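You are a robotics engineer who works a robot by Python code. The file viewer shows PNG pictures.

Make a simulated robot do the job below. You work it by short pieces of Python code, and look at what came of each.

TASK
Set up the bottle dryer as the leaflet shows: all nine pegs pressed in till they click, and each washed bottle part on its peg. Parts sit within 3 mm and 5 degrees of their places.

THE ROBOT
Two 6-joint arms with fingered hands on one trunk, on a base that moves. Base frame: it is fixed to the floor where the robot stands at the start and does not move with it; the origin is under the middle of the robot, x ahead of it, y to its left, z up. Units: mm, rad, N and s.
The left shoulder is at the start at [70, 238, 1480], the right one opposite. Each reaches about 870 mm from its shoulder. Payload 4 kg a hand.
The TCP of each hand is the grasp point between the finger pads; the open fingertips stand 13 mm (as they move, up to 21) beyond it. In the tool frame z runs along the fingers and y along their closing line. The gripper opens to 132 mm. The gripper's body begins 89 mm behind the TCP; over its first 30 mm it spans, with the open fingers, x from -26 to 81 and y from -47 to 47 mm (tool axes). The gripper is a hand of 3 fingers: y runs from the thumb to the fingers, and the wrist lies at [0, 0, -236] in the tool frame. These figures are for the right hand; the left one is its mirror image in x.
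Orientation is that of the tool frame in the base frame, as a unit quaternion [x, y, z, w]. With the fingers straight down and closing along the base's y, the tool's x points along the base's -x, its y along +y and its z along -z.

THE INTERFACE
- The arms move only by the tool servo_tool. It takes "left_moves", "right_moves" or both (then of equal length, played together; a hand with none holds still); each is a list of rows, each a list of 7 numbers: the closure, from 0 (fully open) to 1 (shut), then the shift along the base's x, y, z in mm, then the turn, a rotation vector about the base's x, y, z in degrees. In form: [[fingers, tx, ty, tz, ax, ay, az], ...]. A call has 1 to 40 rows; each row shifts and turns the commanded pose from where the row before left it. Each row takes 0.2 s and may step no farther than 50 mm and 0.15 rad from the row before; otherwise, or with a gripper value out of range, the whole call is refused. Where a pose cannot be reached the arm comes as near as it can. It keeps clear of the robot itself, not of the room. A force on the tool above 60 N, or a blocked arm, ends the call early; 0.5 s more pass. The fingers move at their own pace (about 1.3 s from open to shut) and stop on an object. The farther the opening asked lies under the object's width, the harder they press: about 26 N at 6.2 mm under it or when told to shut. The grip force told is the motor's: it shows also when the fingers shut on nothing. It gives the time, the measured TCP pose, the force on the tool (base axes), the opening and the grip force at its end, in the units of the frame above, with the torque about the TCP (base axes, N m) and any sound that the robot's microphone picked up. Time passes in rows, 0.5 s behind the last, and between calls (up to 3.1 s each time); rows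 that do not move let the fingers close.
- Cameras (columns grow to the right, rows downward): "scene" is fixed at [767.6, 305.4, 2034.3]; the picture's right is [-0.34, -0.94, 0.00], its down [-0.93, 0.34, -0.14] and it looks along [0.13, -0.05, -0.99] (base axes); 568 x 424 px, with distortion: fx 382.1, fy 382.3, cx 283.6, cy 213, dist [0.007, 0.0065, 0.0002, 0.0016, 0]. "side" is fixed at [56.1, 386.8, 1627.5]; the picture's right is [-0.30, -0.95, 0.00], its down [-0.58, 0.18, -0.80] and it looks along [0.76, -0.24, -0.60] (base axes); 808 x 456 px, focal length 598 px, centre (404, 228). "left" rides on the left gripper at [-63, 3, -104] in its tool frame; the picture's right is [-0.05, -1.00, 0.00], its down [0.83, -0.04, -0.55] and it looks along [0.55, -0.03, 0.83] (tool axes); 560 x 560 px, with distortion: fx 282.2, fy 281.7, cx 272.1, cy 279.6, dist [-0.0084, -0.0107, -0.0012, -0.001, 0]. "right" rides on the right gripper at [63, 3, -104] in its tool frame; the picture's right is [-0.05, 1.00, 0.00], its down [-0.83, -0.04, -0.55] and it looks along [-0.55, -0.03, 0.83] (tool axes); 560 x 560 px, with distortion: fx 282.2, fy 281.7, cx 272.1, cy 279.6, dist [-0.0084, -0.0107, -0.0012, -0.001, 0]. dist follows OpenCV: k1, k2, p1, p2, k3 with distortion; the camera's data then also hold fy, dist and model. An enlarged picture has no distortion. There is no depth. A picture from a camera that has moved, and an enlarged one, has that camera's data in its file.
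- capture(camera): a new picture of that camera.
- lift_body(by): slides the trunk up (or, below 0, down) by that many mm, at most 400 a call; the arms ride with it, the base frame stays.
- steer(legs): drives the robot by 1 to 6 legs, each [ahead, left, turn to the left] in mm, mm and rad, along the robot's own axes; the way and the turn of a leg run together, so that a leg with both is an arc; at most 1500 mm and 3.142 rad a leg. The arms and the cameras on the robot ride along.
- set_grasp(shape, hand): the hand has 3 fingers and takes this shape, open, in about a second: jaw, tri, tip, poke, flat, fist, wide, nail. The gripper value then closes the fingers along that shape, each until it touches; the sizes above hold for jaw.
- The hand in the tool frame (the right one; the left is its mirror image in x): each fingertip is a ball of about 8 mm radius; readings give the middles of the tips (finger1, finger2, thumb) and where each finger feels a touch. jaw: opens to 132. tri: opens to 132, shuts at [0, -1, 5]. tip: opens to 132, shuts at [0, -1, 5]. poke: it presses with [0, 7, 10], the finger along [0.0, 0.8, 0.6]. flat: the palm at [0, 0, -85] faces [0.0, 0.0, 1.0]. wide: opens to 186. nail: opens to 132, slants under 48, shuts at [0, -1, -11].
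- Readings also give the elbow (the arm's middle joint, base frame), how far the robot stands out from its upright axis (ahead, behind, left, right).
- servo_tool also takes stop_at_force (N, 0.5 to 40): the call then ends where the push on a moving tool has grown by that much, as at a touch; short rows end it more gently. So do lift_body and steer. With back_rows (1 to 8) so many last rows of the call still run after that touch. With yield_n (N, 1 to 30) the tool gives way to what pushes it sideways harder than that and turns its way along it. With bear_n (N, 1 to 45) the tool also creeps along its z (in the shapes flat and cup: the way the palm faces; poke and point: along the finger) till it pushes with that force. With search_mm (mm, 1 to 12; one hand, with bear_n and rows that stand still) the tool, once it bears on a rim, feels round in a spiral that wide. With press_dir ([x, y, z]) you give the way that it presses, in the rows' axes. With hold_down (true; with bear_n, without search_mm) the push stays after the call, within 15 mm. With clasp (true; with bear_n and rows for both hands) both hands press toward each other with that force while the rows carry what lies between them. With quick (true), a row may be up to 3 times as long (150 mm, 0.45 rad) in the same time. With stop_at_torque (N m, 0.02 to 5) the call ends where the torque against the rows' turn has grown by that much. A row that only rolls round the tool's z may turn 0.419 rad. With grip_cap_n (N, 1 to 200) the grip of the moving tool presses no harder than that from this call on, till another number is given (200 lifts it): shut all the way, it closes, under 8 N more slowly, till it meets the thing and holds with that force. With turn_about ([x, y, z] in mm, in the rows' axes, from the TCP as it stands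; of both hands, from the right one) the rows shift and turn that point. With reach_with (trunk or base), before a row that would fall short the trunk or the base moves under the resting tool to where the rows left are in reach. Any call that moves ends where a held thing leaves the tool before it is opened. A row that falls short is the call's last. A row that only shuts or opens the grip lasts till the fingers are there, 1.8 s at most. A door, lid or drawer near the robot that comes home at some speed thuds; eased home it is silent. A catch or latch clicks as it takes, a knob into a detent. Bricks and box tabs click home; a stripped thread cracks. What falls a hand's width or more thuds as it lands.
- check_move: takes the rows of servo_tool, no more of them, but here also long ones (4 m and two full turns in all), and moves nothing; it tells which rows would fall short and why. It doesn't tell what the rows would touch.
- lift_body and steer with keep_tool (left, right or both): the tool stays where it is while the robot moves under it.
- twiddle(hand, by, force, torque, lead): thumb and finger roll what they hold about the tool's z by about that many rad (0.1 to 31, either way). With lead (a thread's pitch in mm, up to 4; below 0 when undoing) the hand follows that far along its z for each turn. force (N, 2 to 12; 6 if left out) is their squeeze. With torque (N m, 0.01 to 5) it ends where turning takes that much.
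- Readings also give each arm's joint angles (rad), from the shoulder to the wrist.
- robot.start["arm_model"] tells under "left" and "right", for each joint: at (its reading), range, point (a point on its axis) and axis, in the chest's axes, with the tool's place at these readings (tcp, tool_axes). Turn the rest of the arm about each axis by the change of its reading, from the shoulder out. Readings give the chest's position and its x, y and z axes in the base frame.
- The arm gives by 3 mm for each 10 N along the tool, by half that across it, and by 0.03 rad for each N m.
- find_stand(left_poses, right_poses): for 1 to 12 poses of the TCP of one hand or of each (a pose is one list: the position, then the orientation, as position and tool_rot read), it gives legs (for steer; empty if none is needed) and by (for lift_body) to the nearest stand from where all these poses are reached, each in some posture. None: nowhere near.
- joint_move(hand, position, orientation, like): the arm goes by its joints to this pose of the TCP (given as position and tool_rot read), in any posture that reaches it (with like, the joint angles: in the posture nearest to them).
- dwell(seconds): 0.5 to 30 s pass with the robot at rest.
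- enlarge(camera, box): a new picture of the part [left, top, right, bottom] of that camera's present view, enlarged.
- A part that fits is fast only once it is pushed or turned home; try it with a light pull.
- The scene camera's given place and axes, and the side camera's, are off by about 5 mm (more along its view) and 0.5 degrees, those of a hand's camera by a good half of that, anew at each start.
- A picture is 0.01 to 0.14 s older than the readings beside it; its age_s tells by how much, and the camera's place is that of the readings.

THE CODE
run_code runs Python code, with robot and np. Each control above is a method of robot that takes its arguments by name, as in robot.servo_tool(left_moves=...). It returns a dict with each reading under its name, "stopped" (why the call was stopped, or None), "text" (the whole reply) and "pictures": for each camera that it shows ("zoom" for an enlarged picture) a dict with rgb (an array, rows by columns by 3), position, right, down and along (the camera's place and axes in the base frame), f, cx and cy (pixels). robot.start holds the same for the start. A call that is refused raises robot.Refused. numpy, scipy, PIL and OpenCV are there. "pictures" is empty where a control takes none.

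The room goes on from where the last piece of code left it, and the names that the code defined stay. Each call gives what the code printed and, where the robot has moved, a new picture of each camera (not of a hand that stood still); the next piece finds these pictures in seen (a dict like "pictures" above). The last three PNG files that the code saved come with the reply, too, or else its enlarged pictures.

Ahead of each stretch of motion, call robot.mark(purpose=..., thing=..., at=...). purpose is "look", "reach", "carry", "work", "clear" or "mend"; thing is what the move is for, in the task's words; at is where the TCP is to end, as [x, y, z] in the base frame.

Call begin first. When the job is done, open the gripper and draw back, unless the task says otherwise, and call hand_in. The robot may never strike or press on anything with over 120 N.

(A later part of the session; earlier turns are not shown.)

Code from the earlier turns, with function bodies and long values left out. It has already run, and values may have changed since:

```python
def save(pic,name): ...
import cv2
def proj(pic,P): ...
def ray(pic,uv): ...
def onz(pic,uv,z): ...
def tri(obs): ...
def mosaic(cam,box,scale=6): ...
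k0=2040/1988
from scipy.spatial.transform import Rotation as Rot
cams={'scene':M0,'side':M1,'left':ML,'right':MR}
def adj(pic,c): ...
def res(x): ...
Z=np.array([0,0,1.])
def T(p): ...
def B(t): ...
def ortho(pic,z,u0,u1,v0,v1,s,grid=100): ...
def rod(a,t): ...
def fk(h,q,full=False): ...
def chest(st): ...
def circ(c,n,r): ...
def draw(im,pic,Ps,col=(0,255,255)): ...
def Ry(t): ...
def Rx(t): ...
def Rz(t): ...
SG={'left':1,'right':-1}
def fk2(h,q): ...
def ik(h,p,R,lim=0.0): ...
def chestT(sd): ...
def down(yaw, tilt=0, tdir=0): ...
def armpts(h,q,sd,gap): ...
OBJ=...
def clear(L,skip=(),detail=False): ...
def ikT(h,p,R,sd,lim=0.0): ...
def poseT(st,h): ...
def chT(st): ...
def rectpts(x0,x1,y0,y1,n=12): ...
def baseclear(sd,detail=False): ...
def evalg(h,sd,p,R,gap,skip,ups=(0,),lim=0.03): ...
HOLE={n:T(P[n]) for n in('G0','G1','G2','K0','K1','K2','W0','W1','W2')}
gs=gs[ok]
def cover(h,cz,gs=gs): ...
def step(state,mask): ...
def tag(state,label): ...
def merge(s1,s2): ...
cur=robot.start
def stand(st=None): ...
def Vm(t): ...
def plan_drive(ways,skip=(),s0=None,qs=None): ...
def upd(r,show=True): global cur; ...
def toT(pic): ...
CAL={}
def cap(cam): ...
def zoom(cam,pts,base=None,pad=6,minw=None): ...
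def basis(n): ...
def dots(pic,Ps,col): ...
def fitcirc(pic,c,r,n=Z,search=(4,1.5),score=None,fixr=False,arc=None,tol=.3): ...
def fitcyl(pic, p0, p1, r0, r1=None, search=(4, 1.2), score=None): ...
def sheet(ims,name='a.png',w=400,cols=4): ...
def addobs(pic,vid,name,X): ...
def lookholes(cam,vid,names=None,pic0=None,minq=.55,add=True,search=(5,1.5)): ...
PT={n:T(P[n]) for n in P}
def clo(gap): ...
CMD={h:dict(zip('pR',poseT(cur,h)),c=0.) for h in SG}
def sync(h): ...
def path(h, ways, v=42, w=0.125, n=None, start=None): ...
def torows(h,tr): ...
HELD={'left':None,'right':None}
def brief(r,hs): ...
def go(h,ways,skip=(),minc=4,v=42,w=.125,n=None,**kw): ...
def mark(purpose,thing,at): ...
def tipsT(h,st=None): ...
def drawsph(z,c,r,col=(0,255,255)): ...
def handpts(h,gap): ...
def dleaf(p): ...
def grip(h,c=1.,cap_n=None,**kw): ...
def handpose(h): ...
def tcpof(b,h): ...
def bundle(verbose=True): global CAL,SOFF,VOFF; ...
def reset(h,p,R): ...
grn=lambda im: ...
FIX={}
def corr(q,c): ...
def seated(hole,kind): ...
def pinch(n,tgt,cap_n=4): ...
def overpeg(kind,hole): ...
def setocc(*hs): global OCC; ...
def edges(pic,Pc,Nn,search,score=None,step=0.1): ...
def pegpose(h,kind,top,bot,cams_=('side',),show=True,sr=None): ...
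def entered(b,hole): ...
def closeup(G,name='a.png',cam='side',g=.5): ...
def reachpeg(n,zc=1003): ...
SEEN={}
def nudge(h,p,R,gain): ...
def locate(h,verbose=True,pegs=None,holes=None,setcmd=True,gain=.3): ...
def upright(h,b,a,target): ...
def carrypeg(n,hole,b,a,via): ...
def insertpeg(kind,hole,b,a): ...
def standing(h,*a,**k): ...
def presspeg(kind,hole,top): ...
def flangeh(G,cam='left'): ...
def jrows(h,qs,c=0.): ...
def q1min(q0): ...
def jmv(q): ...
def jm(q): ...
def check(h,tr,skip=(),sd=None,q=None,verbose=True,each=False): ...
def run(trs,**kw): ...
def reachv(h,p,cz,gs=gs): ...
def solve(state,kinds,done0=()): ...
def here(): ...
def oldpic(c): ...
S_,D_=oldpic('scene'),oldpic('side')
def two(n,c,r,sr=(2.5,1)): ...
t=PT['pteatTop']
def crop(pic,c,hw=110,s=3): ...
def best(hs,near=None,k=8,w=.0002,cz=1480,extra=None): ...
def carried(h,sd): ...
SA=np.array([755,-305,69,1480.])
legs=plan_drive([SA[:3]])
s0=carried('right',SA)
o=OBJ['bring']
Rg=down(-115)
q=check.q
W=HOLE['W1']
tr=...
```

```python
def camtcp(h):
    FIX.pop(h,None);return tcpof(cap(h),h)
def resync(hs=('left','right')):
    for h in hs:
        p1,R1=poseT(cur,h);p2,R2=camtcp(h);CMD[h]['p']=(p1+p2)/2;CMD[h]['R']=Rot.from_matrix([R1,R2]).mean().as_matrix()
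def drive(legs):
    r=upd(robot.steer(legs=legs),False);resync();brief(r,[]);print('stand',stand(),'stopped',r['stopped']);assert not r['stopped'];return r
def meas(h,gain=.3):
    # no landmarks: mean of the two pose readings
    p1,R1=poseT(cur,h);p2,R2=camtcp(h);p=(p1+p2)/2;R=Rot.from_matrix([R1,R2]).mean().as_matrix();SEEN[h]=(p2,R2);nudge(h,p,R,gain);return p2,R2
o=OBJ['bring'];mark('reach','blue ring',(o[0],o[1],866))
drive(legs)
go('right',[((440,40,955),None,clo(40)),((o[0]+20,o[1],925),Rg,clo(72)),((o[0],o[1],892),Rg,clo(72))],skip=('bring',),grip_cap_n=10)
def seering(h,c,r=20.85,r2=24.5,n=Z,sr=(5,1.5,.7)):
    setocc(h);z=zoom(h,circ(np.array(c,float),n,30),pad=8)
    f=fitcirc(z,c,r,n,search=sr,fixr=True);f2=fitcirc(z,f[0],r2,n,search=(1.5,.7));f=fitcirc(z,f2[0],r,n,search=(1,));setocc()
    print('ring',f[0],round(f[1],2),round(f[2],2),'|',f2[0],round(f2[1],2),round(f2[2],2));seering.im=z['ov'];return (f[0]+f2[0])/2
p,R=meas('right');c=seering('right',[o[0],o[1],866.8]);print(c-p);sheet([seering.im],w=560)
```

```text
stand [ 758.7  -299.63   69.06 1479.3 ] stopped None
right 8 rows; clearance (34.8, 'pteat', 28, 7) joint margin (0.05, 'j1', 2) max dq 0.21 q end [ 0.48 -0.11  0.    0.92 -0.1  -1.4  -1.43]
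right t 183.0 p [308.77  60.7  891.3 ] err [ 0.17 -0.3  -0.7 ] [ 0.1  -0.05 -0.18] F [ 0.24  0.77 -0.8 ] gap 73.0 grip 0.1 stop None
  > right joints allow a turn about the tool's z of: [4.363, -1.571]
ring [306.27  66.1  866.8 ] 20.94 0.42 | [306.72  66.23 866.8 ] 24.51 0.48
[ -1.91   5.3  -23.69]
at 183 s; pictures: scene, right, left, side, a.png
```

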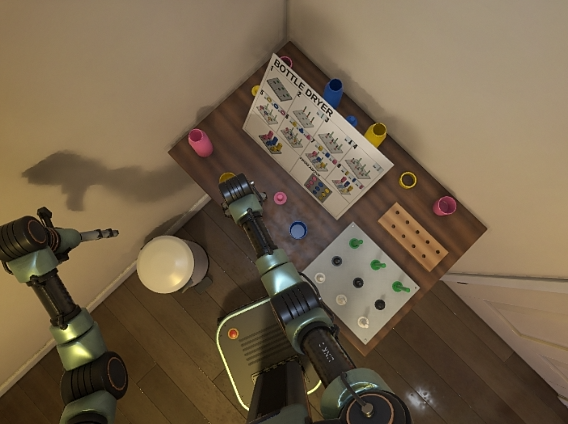

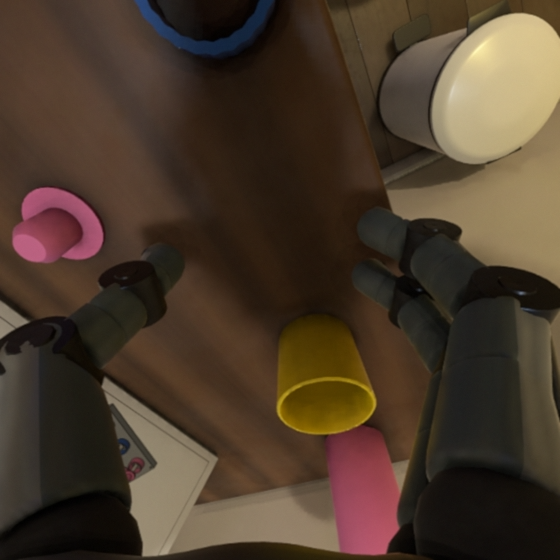

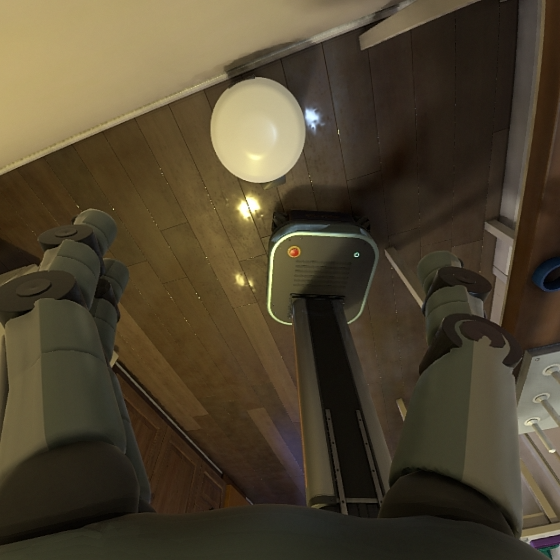

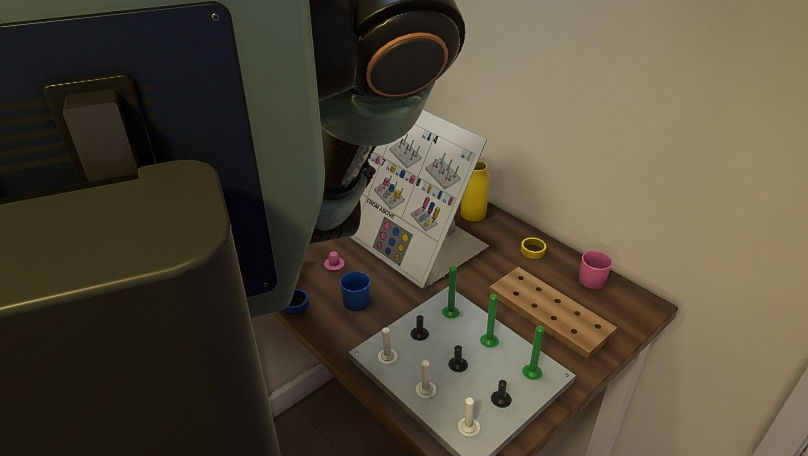

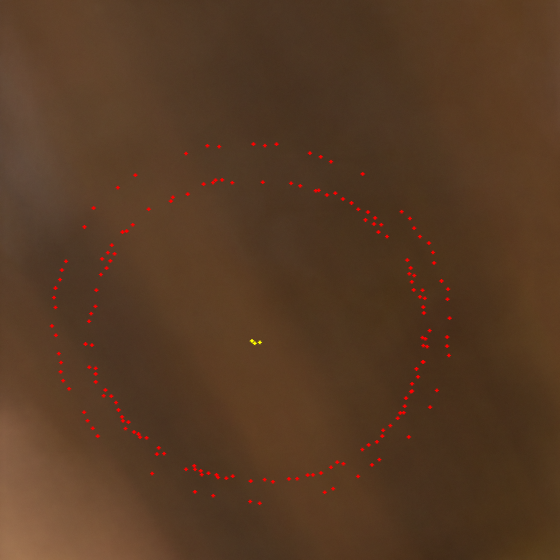

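```python
print(cur['text'][:0])
b=cap('side');c1=onz(b,(295,297),866.8);print('side guess',c1)
br=cap('right');c2=onz(br,(205,-5),866.8);print('hand guess',c2)
z=zoom('side',circ(c1,Z,40),pad=25);save(z,'b.png')
Ms=corr(toT(mosaic('scene',[160,30,500,350],4)),CAL['scene']);save(Ms,'c.png')
c=seering('right',c2,sr=(10,4,1.5,.7));sheet([seering.im],w=560)
```

```text
side guess [400.5   36.26 866.8 ]
hand guess [391.87  38.08 866.8 ]
Traceback (most recent call last):
  File "code79", line 17, in seering
    f=fitcirc(z,c,r,n,search=sr,fixr=True);f2=fitcirc(z,f[0],r2,n,search=(1.5,.7));f=fitcirc(z,f2[0],r,n,search=(1,));setocc()
  File "code16", line 48, in fitcirc
    s,g=edges(pic,c+r*Nn,Nn,sr,score);E=c+(r+s)[:,None]*Nn;ok=g>max(.15*np.percentile(g,80),.3)
        ~~~~~^^^^^^^^^^^^^^^^^^^^^^^^
  File "code49", line 16, in edges
    uv=proj(pic,Pp);H,W=pic['rgb'].shape[:2]
  File "code2", line 4, in proj
    P=np.atleast_2d(np.array(P,float))-pic['position']
                                       ~~~^^^^^^^^^^^^
TypeError: 'NoneType' object is not subscriptable
at 183 s; pictures: b.png, c.png
```

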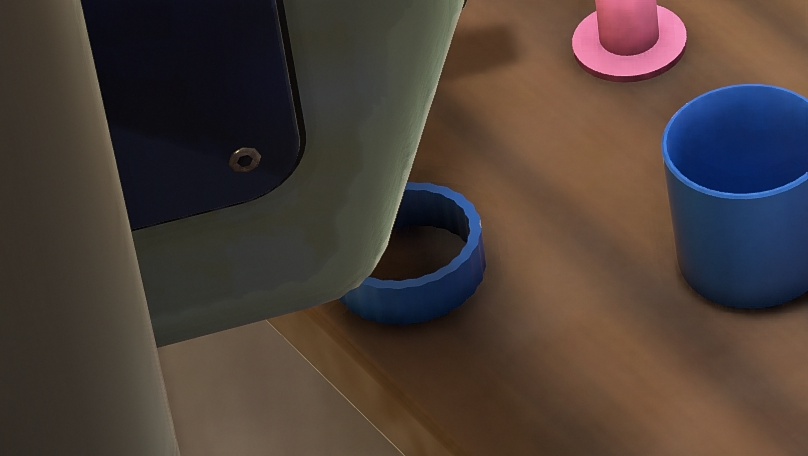

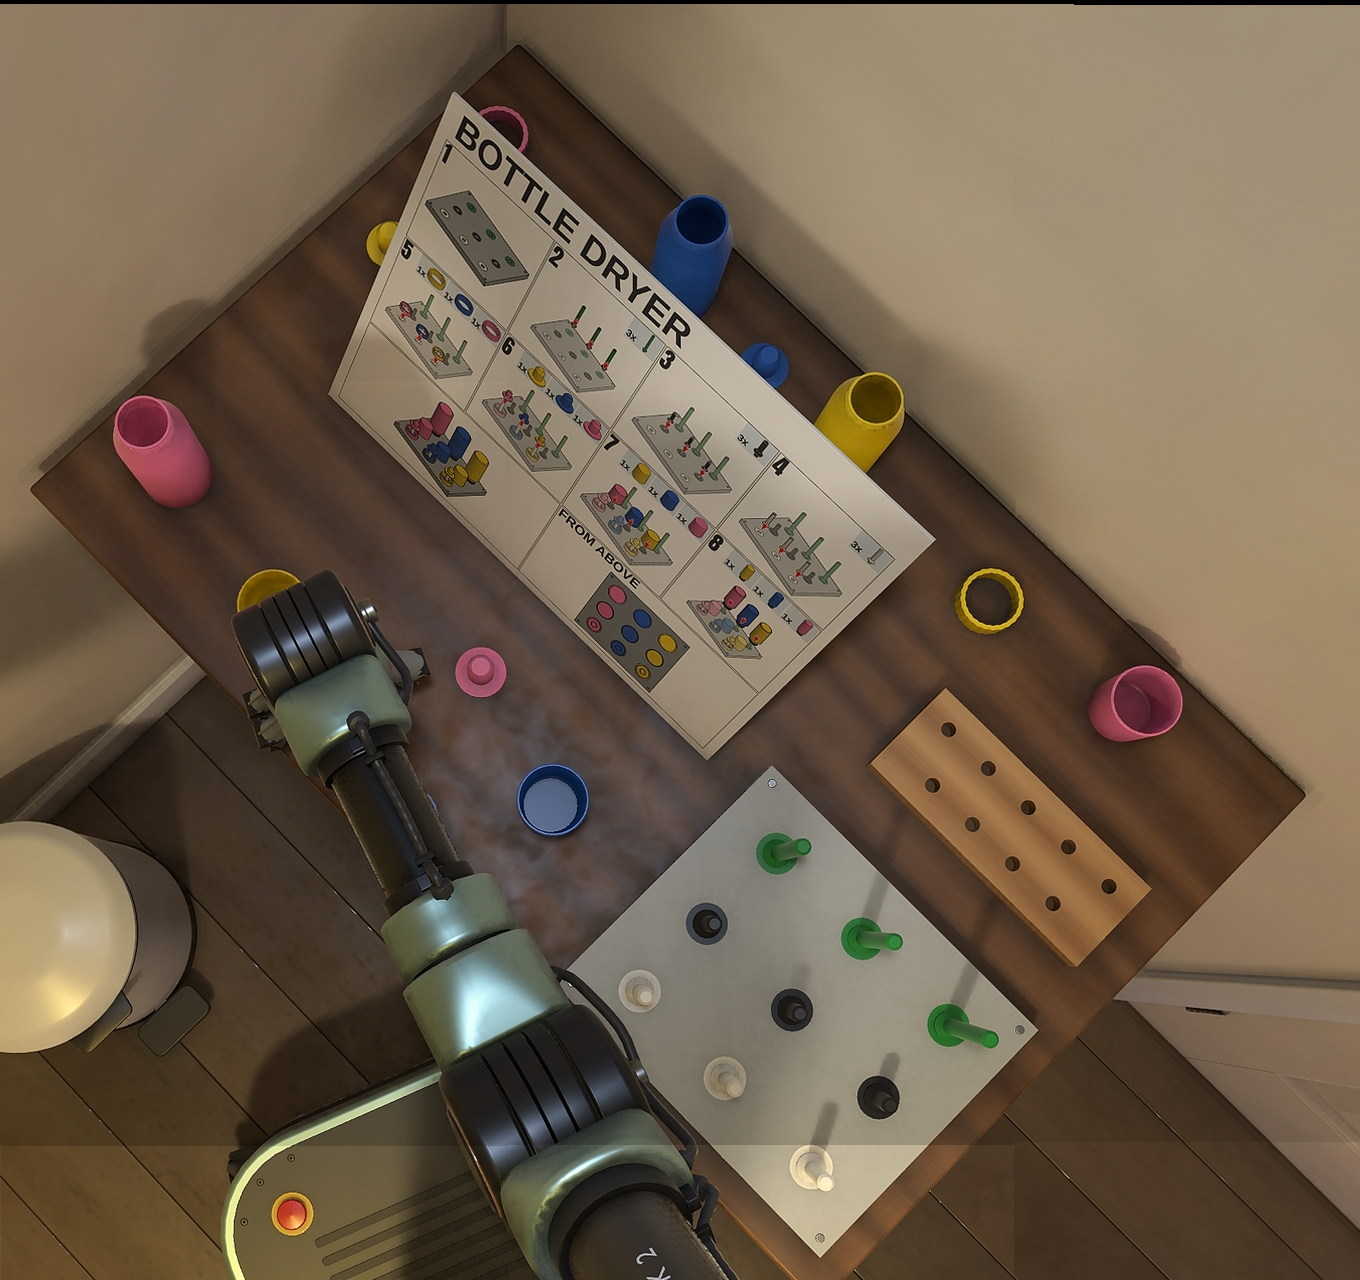

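View /workdir/runs/start0/c.png

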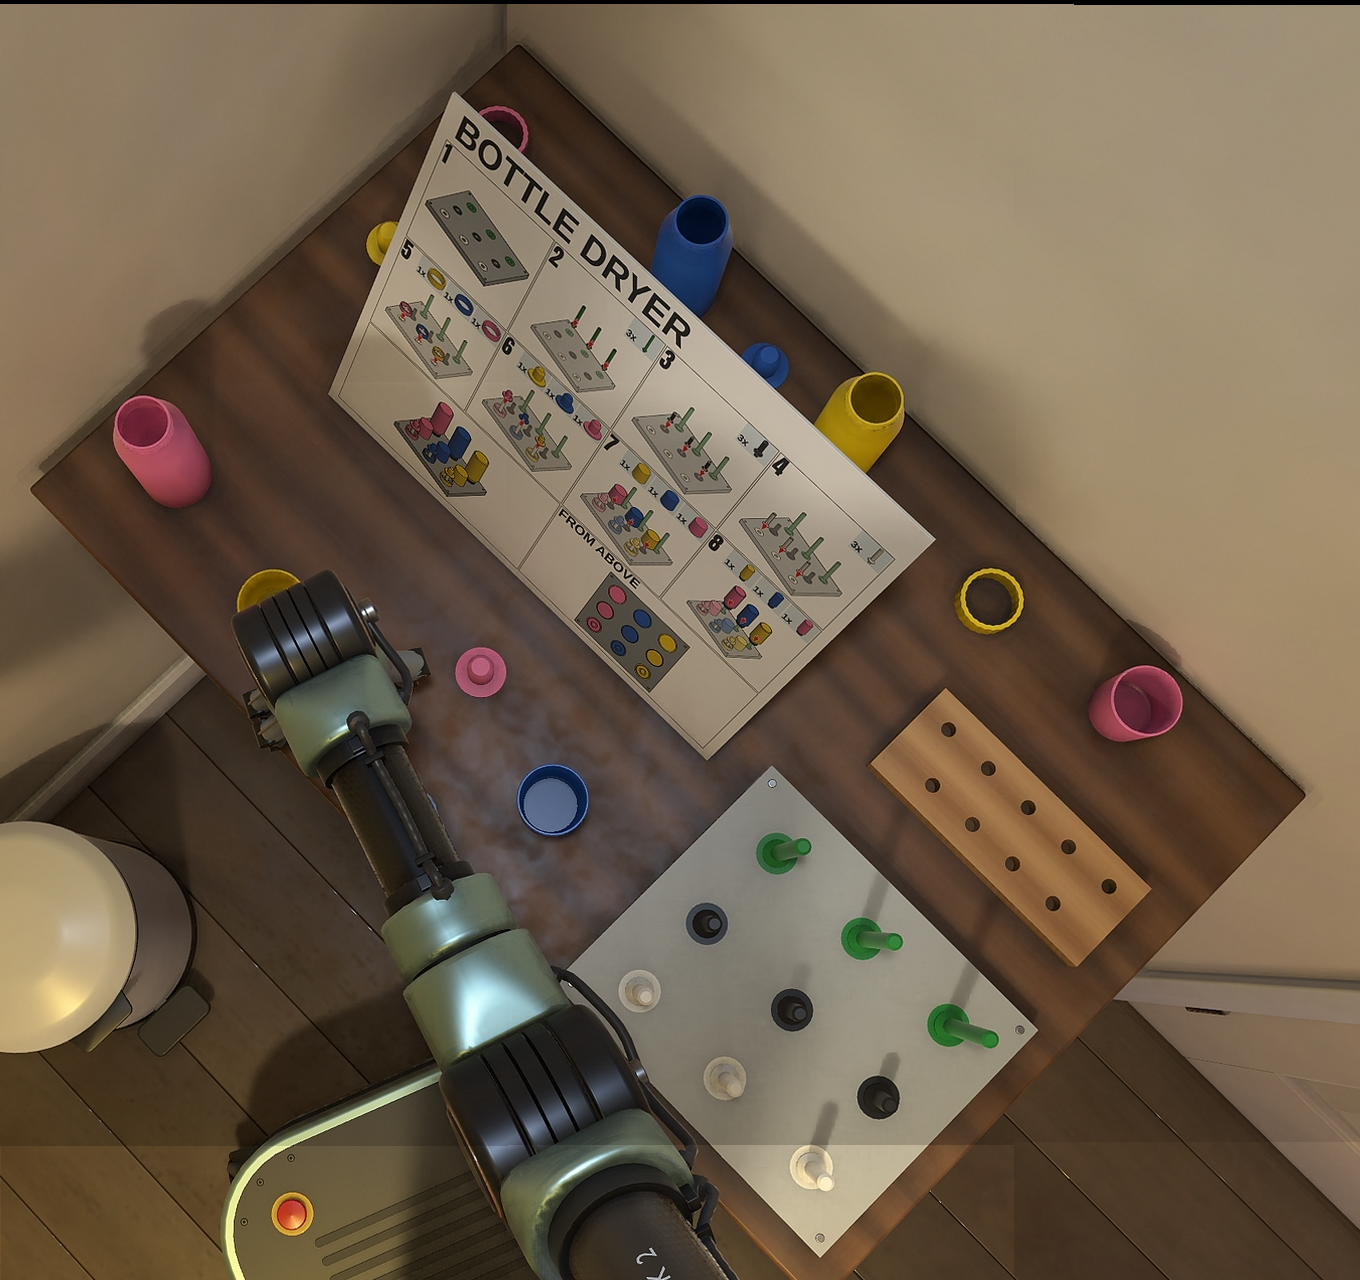

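```python
setocc()
z=zoom('side',circ(c1,Z,40),pad=5);f=fitcirc(z,c1,20.85,search=(6,2,.7),fixr=True);f2=fitcirc(z,f[0],24.5,search=(1.5,.7));print(f,f2)
o=f[0];OBJ['bring']=(o[0],o[1],25,867);mark('reach','blue ring',(o[0],o[1],866))
go('right',[((355,48,900),Rg,None),((o[0],o[1],892),Rg,None)],skip=(),v=30)
p,R=meas('right');c=seering('right',[o[0],o[1],866.8]);print(c-p);sheet([z['ov'],seering.im],w=560)
```

```text
(array([402.19,  33.93, 866.8 ]), 20.85, np.float64(0.5916666666666667)) (array([402.18,  33.96, 866.8 ]), np.float64(24.49339046614939), np.float64(0.5833333333333334))
right 5 rows; clearance (19.1, 'bring', 29, 4) joint margin (0.03, 'j1', 3) max dq 0.16 q end [ 0.12 -0.13  0.    1.42 -0.13 -1.53 -1.48]
right t 184.6 p [401.63  33.79 892.1 ] err [-0.56 -0.14  0.1 ] [ 0.06 -0.15 -0.41] F [ 0.45  0.01 -0.5 ] gap 73.1 grip 0.0 stop None
  > right joints allow a turn about the tool's z of: [4.363, -1.396]
ring [400.78  34.04 866.8 ] 20.98 1.0 | [400.78  34.05 866.8 ] 24.6 0.92
[ -1.17   0.56 -26.11]
at 185 s; pictures: scene, right, side, a.png
```

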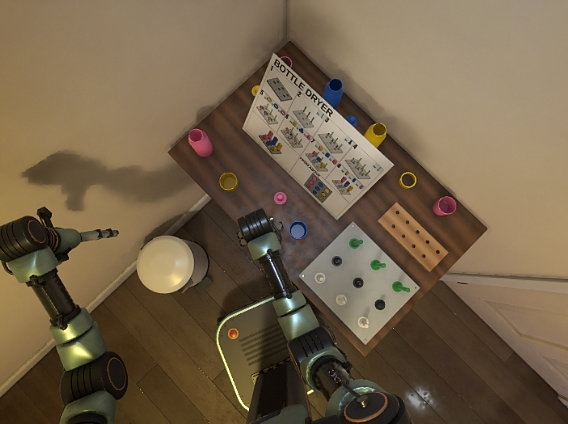

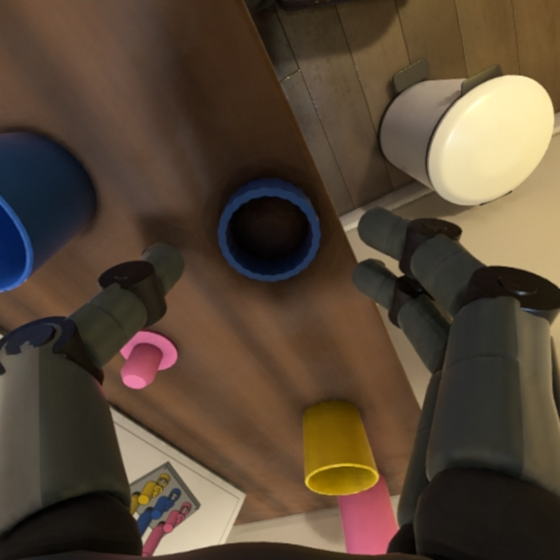

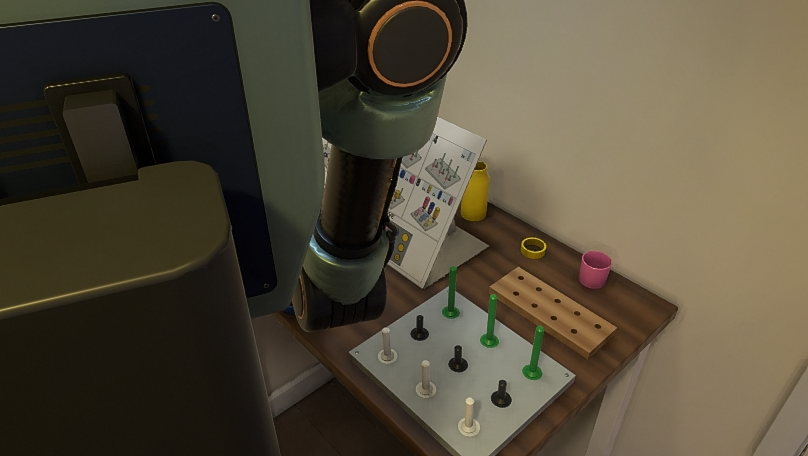

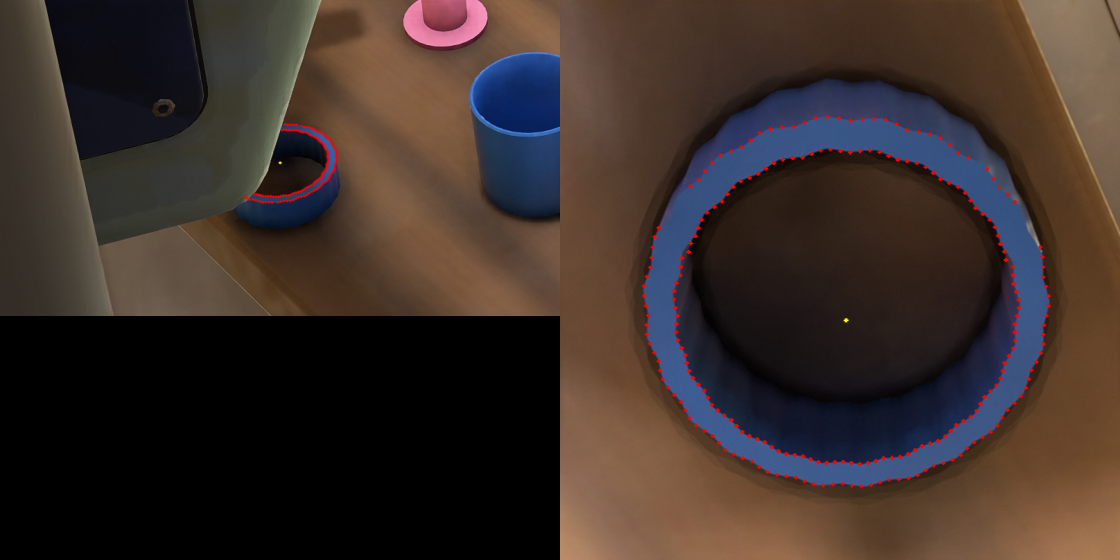

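```python
def fitobj(pics,c,a,feats,searches=(3,1.5,.8,.6),pc=2.,pa=.05,draw_=True,fixaxis=False,pz=None):
    # feats: ('c',h,r,side) circle at height h along a (side 0 all, +1 near half, -1 far half); ('s',h0,r0,h1,r1) outline
    c0=np.array(c,float);a0=np.array(a,float)/np.linalg.norm(a);c=c0.copy();a=a0.copy();e1,e2,_=basis(a0)
    for it,sr in enumerate(searches):
        rows=[]
        for pi,pic in enumerate(pics):
            vv=pic['position']-c;vv=vv-a*(vv@a);D=np.linalg.norm(vv);vv/=D;sx=np.cross(a,vv)
            for f in (feats[pi] if isinstance(feats,dict) else feats):
                if f[0]=='c':
                    t={0:np.linspace(0,2*np.pi,80,endpoint=False),1:np.linspace(-1.25,1.25,36),-1:np.pi+np.linspace(-1.25,1.25,36)}[f[3]]
                    rad=np.cos(t)[:,None]*vv+np.sin(t)[:,None]*sx;X=c+f[1]*a+f[2]*rad;tan=np.cross(a,rad)
                else:
                    if D<max(f[2],f[4])*1.1: continue
                    t=np.linspace(0,1,int(np.clip(abs(f[3]-f[1])/2,8,25)));hh=f[1]+(f[3]-f[1])*t;rr=f[2]+(f[4]-f[2])*t;k=(f[4]-f[2])/(f[3]-f[1])
                    hc=(pic['position']-c)@a;sn=np.clip((f[2]+k*(hc-f[1]))/D,-.95,.95);cs=np.sqrt(1-sn*sn)
                    rad=np.vstack([np.tile(sn*vv+s*cs*sx,(len(t),1)) for s in(1,-1)]);X=c+np.r_[hh,hh][:,None]*a+np.r_[rr,rr][:,None]*rad;tan=a+k*rad
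                ry=X-pic['position'];ry/=np.linalg.norm(ry,axis=1)[:,None];N=np.cross(tan,ry);N/=np.linalg.norm(N,axis=1)[:,None]
                s,g=edges(pic,X,N,sr);ok=(g>max(.2*np.percentile(g,75),.35))&(np.abs(s)<sr-.15)
                w=1/.25 if pic['cam'] in SG else 1/.35
                rows+=[(X[i],N[i],s[i],w,pi) for i in np.where(ok)[0]]
        X=np.array([r[0] for r in rows]);N=np.array([r[1] for r in rows]);s=np.array([r[2] for r in rows]);w=np.array([r[3] for r in rows])
        A=np.c_[N,np.einsum('ij,ij->i',np.cross(e1,X-c),N),np.einsum('ij,ij->i',np.cross(e2,X-c),N)]
        rv=np.cross(a0,a);x0=np.r_[c-c0,rv@e1,rv@e2];pw=1/np.array([pc,pc,pz or pc,pa,pa])*3
        def res(x): return np.r_[(A@x-s)*w*min(1,.8/sr),(x+x0)*pw]
        x=np.zeros(5)
        for k in range(25):
            r=(A@x-s);ww=w/(1+(r/(max(.2,.25*sr)*(1+4*.7**k)))**2)
            x=np.linalg.lstsq(np.vstack([A*ww[:,None],np.diag(pw)]),np.r_[s*ww,-x0*pw],rcond=None)[0]
        c=c+x[:3];a=Rot.from_rotvec(x[3]*e1+x[4]*e2).apply(a);r=A@x-s
    inl=np.abs(r)<.3
    if draw_:
        for pi,pic in enumerate(pics):
            m=np.array([q[4]==pi for q in rows]);dots(pic,(X+s[:,None]*N)[m&inl],(255,0,0)) if (m&inl).any() else 0
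    fitobj.q=(int(inl.sum()),len(inl))
    return c,a
RING=[('c',0,20.9,0),('c',0,24.55,0)]
def seen_occ(*hs):
    old={h:dict(CMD[h]) for h in hs}
    for h in hs: CMD[h]['p'],CMD[h]['R']=SEEN[h]
    setocc(*hs)
    for h in hs: CMD[h].update(old[h])
def ringpose(h,c,a=Z,**k):
    seen_occ(h);z=zoom(h,circ(np.array(c,float),a,32),pad=8);c,a=fitobj([z],c,a,RING,**k);setocc()
    print('ring top',c,'tilt',np.degrees(a[:2]),fitobj.q);sheet([z['ov']],w=500);return c,a
tgt=np.r_[c[:2],866.3]-.9*Rg[:,1]
go('right',[(tgt,Rg,clo(66))],skip=('bring',),v=14)
grip('right',1.,10)
p,R=meas('right');c,a=ringpose('right',np.r_[tgt[:2]+.9*Rg[:2,1],866.8]);print((c-p)@R)
```

```text
right 4 rows; clearance (23.8, 'bcap', 23, 3) joint margin (0.03, 'j1', 0) max dq 0.04 q end [ 0.14 -0.12  0.    1.31 -0.12 -1.45 -1.47]
right t 185.9 p [401.1  33.6 864.7] err [-0.07 -1.26 -1.6 ] [ 0.06 -0.15 -0.41] F [0.27 0.1  0.4 ] gap 65.7 grip 0.0 stop None
  > right joints allow a turn about the tool's z of: [4.363, -1.396]
right t 187.5 p [401.28  33.51 864.6 ] err [ 0.11 -1.35 -1.7 ] [ 0.06 -0.15 -0.41] F [0.45 0.01 0.2 ] gap 43.4 grip 9.9 stop None
  > right_touch: [[10.2, 23.1, 4.9], [-9.9, 22.5, 5.0], [-1.7, -24.6, 3.6]]
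  > right joints allow a turn about the tool's z of: [4.363, -1.396]
  tips [[12.6, 29.1, 5.5], [-12.0, 29.2, 4.9], [-0.1, -29.9, 4.5]]
ring top [400.14  33.63 866.91] tilt [-0.33  0.16] (153, 155)
[-0.18  1.2  -1.15]
at 188 s; pictures: scene, right, side, a.png
```

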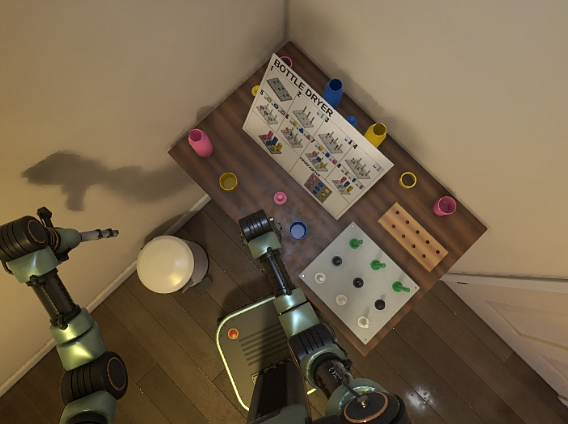

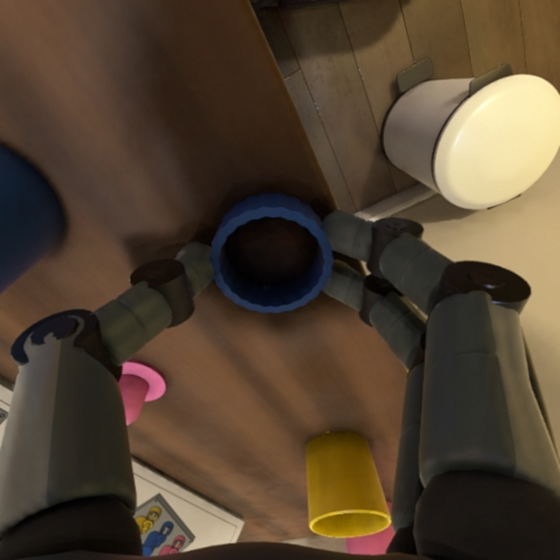

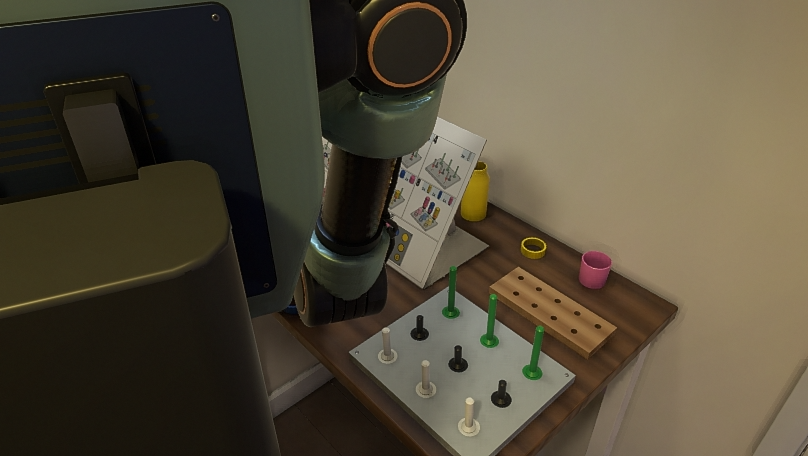

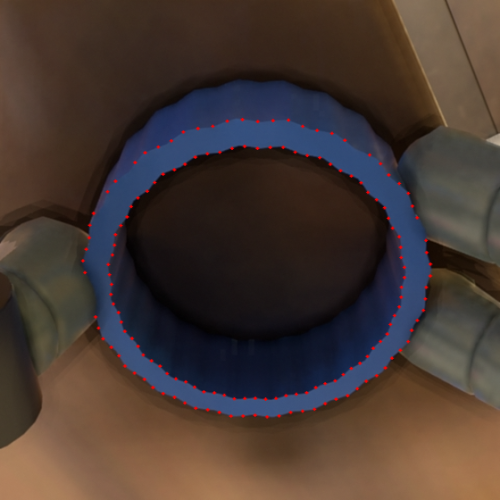

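```python
FREE=list(HOLE)
def hold(h,name,c,a,spheres):
    p,R=SEEN[h];OBJ.pop(name,None);INH[h]=((c-p)@R,a@R);ct,at=INH[h];e1,e2,_=basis(at)
    HELD[h]=np.array([np.r_[ct+hh*at+rr*(np.cos(t)*e1+np.sin(t)*e2),r] for hh,rr,r in spheres for t in(np.linspace(0,2*np.pi,12,endpoint=False) if rr else [0])])
INH={}
def posefor(h,c,R,a=Z):
    # tool pose near R that puts the held part's origin at c and its axis along a
    ct,at=INH[h];v=np.cross(R@at,a);s=np.linalg.norm(v);R=(rod(v/s,np.arctan2(s,(R@at)@a)) if s>1e-9 else np.eye(3))@R
    return np.array(c)-R@ct,R
RINGS=[(-3,22.5,3),(-13,22.5,3)]
hold('right','bring',c,a,RINGS)
W=HOLE['W1'];p1,R1=posefor('right',W+[0,0,16+8],down(-125));mark('carry','blue ring',p1-[0,0,8])
p0=CMD['right']['p']
tr=path('right',[(p0+[2,4,28],None,None),((455,62,950),None,None),((600,72,970),None,None),(p1+[-8,0,74],R1,None),(p1+[0,0,45],R1,None),(p1,R1,None)],v=40)
c_,j=check('right',tr[2:]);assert c_>4 and j>0
run({'right':tr})
p,R=locate('right');c,a=ringpose('right',p+R@INH['right'][0],R@INH['right'][1]);print('off',c-W)
```

```text
right 11 rows; clearance (-5.3, 'W1', 29, 8) joint margin (0.11, 'j1', 0) max dq 0.37 q end [-0.78  0.48  0.    2.06  0.35 -1.23 -1.1 ]
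Traceback (most recent call last):
  File "code83", line 16, in <module>
    c_,j=check('right',tr[2:]);assert c_>4 and j>0
                                      ^^^^^^^^^^^^
AssertionError
at 188 s; pictures: none, as the robot has not moved
```

```python
_armpts=armpts
GAP={'left':0,'right':0}
def armpts(h,q,sd,gap): return _armpts(h,q,sd,max(gap,GAP[h]) if HELD[h] is not None else gap)
_hold=hold
def hold(h,*a): _hold(h,*a);GAP[h]=cur[h+'_finger_gap']
GAP['right']=cur['right_finger_gap']
c_,j=check('right',tr[2:]);assert c_>4 and j>0
run({'right':tr})
p,R=locate('right');c,a=ringpose('right',p+R@INH['right'][0],R@INH['right'][1]);print('off',c-W)
```

```text
right 11 rows; clearance (8.9, 'table', 55, 10) joint margin (0.11, 'j1', 0) max dq 0.37 q end [-0.78  0.48  0.    2.06  0.35 -1.23 -1.1 ]
right t 190.9 p [711.26  71.21 892.5 ] err [0.55 0.95 0.79] [-0.05  0.05  0.29] F [-0.03 -0.54 -0.3 ] gap 43.2 grip 10.4 stop None
  > right_touch: [[10.1, 22.9, 4.9], [-10.1, 22.3, 5.1], [0.0, -24.0, 4.1]]
  > right joints allow a turn about the tool's z of: [4.014, -1.92]
locate ['G0', 'K0', 'K2', 'W0', 'W2'] read [713.66  71.25 892.92] seen [712.64  71.25 893.59] cmd [710.72  70.26 891.71] rms 0.62
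ring top [711.76  70.75 894.72] tilt [-0.14  0.13] (125, 137)
off [ 1.87  1.37 25.85]
at 191 s; pictures: scene, right, side, a.png
```

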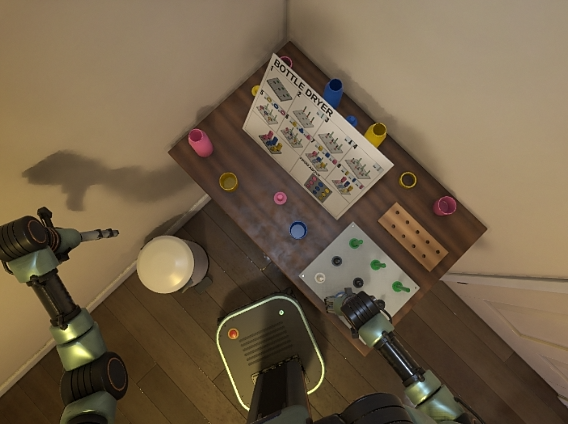

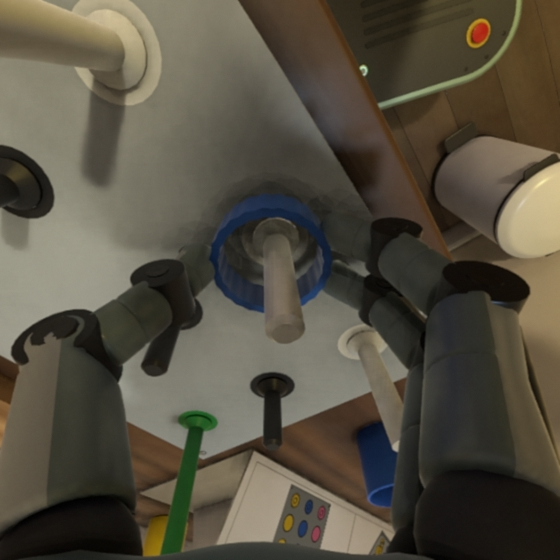

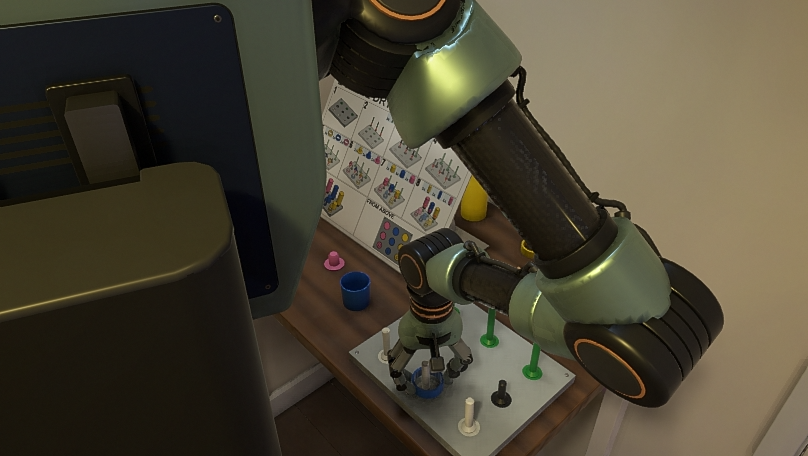

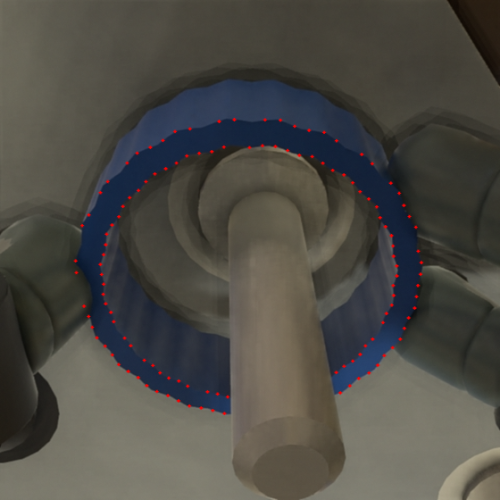

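```python
nudge('right',*SEEN['right'],.3)
def inhand(h,c,a): p,R=SEEN[h];INH[h]=((c-p)@R,a@R)
def lower(h,c,dzs=(4,1.5,0,-.8),a=Z,**kw):
    p1,R1=posefor(h,c,CMD[h]['R'],a)
    return run({h:[dict(p=p1+[0,0,dz],R=R1,c=CMD[h]['c']) for dz in dzs]},**kw)
inhand('right',c,a);lower('right',W+[0,0,16],stop_at_force=5)
p,R=locate('right',setcmd=False)
def ringpose(h,c,a=Z,cams_=(),**k):
    seen_occ(h);zs=[zoom(x_,circ(np.array(c,float),a,32),pad=8) for x_ in(h,)+tuple(cams_)];c,a=fitobj(zs,c,a,RING,**k);setocc()
    print('ring top',c,'tilt',np.degrees(a[:2]),fitobj.q);sheet([z['ov'] for z in zs],w=500);return c,a
c,a=ringpose('right',p+R@INH['right'][0],R@INH['right'][1],('side',));print('off',c-W)
```

```text
right t 192.1 p [710.18  70.28 882.9 ] err [-0.59  0.4  -0.04] [-0.08 -0.25  0.11] F [0.71 0.34 1.  ] gap 43.2 grip 9.7 stop None
  > right_touch: [[10.4, 23.1, 4.9], [-9.9, 23.2, 4.9], [-1.2, -23.5, 4.6]]
  > right joints allow a turn about the tool's z of: [4.014, -1.745]
locate ['G0', 'K0', 'W0'] read [711.12  71.2  881.82] seen [710.67  70.08 883.76] cmd [710.77  69.87 882.94] rms 0.67
ring top [709.74  69.63 884.81] tilt [-0.16  0.05] (230, 253)
off [-0.15  0.26 15.95]
at 192 s; pictures: scene, right, side, a.png
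```

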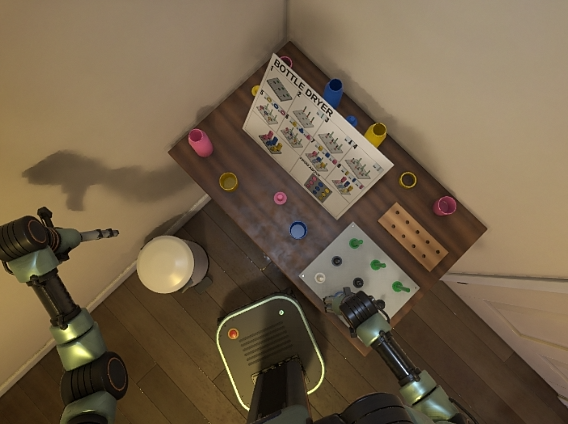

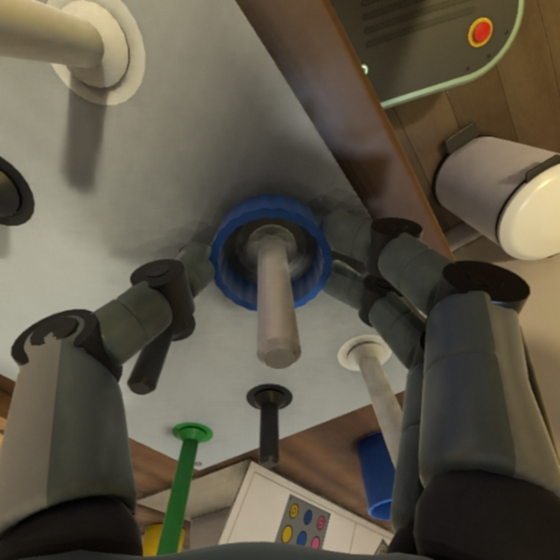

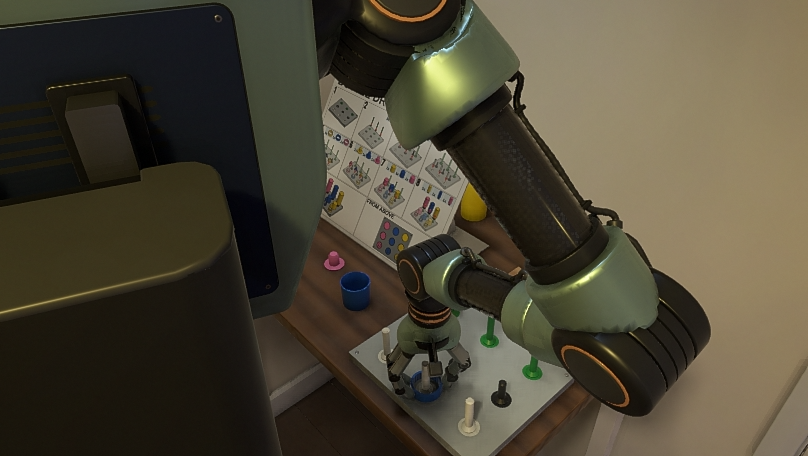

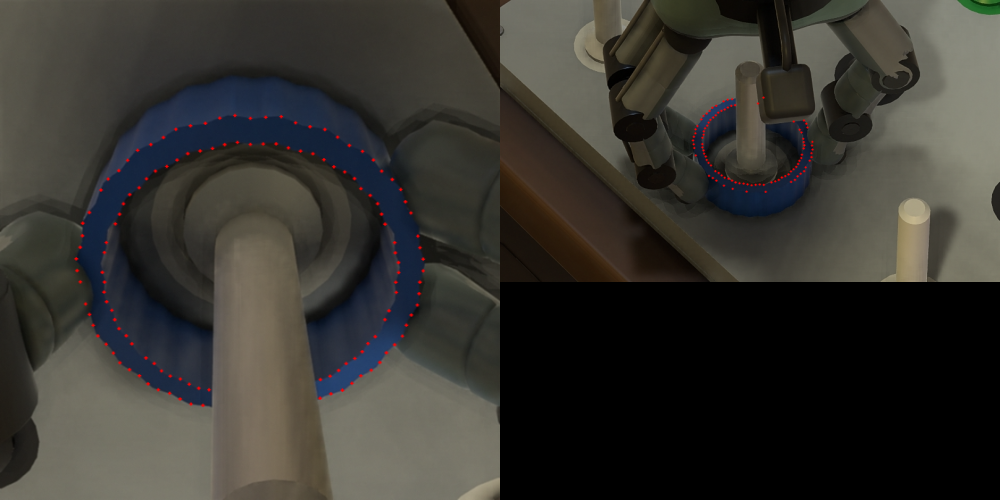

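```python
def placed(h,name,hole,r,top):
    HELD[h]=None;OBJ[name]=(*HOLE[hole][:2],r,HOLE[hole][2]+top)
def release(h,gap,ups,v=36):
    s=dict(CMD[h]);g0=GAP[h]
    tr=[dict(s,c=clo(g0+4)),dict(s,c=clo((g0+4+gap)/2)),dict(s,c=clo(gap))]
    return tr+path(h,ups,start=tr[-1],v=v)
def rob(xyz,yaw,sd=None,tilt=0,tdir=0):
    sd=stand() if sd is None else sd;R=Rz(np.radians(90+sd[2]));return np.r_[sd[:2],0]+R@np.array(xyz,float),R@down(yaw,tilt,tdir)
p0=CMD['right']['p'];mark('clear','blue ring',p0+[0,0,120])
trR=release('right',60,[(p0+[0,0,60],None,None),(p0+[-5,-5,122],None,None)])
HELD['right']=None;check('right',trR[4:]);qR=check.q
pl,Rl_=rob((330,430,1050),45)
trL=path('left',[(pl,Rl_,clo(72))]);check('left',trL);qL=check.q
SB=np.array([602,-240,-74,1480.])
legs=plan_drive([(690,-295,-45),SB[:3]],qs={'left':qL,'right':qR});print(legs)
```

```text
right 4 rows; clearance (24.4, 'W1', 19, 0) joint margin (0.08, 'j3', 3) max dq 0.18 q end [-0.94  1.02  0.    2.43  0.54 -1.27 -0.58]
left 10 rows; clearance (81.7, 'lwall', 41, 0) joint margin (-0.03, 'j5', 3) max dq 0.25 q end [-0.49  1.32  0.    2.06  1.12 -1.25  1.29]
base (20, 'leg1') [ 731. -316.   23. 1480.] arms [((32.8, 'leaf', 9), 'left'), ((61.1, 'W1', 19), 'right')]
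[[22.311225572160293, 78.90006772800128, -1.9906396792818972], [-48.423995797597904, 93.04297299583695, -0.5061454830783556]]
at 192 s; pictures: none, as the robot has not moved
```

```python
from scipy.optimize import minimize
def legpath(s,w,n=14):
    th=np.radians(w[2]-s[2]);R=Rz(np.radians(90+s[2]))[:2,:2];l=np.linalg.solve(Vm(th),R.T@(np.array(w[:2])-s[:2]))
    return [np.r_[s[:2]+R@Vm(th*t)@l*t,s[2]+np.degrees(th*t)] for t in np.linspace(0,1,n)]
def bestvia(s,e,want=40):
    s=np.array(s[:3],float);e=np.array(e[:3],float)
    def f(x):
        c=np.array([baseclear(np.r_[p,0]) for p in legpath(s,x)+legpath(x,e)])
        return np.sum(np.maximum(0,want-c)**2)*.3+np.linalg.norm(x[:2]-s[:2])+np.linalg.norm(x[:2]-e[:2])+4*(abs(x[2]-s[2])+abs(x[2]-e[2]))
    r=min((minimize(f,(s+e)/2+d,method='Nelder-Mead',options=dict(maxfev=200,xatol=1,fatol=1,initial_simplex=(s+e)/2+d+np.vstack([[0,0,0],np.diag([30,30,10])]))) for d in([0,-40,0],[40,-40,-15],[-30,-30,15])),key=lambda r:r.fun)
    return r.x
via=bestvia(stand(),SB);print(via)
HELD['right']=np.zeros((0,4))
trR=release('right',60,[(p0+[0,0,62],None,None),(p0+[-60,-20,122],None,None)])
HELD['right']=None;check('right',trR[4:]);qR=check.q
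pm,Rm_=rob((480,320,1045),70,tilt=6,tdir=200)
trL=path('left',[(pm,Rm_,clo(100)),(pl,Rl_,clo(72))]);check('left',trL);qL=check.q
legs=plan_drive([via,SB[:3]],qs={'left':qL,'right':qR});print(legs)
```

```text
[ 666.39 -313.96  -54.26]
right 5 rows; clearance (24.4, 'W1', 19, 0) joint margin (0.13, 'j3', 3) max dq 0.17 q end [-0.64  0.48  0.    2.39  0.38 -1.67 -0.98]
left 10 rows; clearance (82.2, 'lwall', 41, 0) joint margin (0.07, 'j5', 0) max dq 0.25 q end [-0.49  1.32  0.    2.06  1.12 -1.25  1.29]
base (33, 'pedal') [ 671. -320.  -46. 1480.] arms [((52.6, 'leaf', 19), 'left'), ((60.0, 'W1', 29), 'right')]
[[-2.9227739702307036, 114.51734908639752, -2.15227630319529], [-25.79299153743543, 95.11596120379522, -0.344508859164963]]
at 192 s; pictures: none, as the robot has not moved
```

```python
run({'right':trR,'left':trL});placed('right','bring','W1',25,16)
z=zoom('side',circ(W,Z,40),pad=5);c,a=fitobj([z],W+[0,0,16],Z,RING,pz=.05,pa=.005);print('blue ring off',c-W,fitobj.q)
o=OBJ['yring'];mark('reach','yellow ring',(o[0],o[1],866))
drive(plan_drive([via,SB[:3]]))
```

```text
right t 195.3 p [ 647.7    51.05 1004.8 ] err [-3.06  1.17 -0.14] [-0.08 -0.25  0.11] F [-0.36  0.17  1.1 ] gap 59.8 grip 0.0 stop None
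left t 195.3 p [ 296.57 -582.35 1048.9 ] err [-0.49  0.8  -1.1 ] [ 0.16 -0.   -0.  ] F [-0.14  0.17 -0.1 ] gap 71.6 grip 0.1 stop None
  > left joints allow a turn about the tool's z of: [4.189, -1.571]
  > right joints allow a turn about the tool's z of: [3.84, -1.92]
blue ring off [ 0.12  0.03 16.  ] (127, 141)
base (33, 'pedal') [ 671. -320.  -46. 1479.] arms [((64.4, 'G1', 29), 'left'), ((61.3, 'W1', 29), 'right')]
  > cut short: leg 1
stand [ 600.17 -242.71  -75.44 1481.  ] stopped None
at 202 s; pictures: scene, right, left, side, 1277_zoom.png
```

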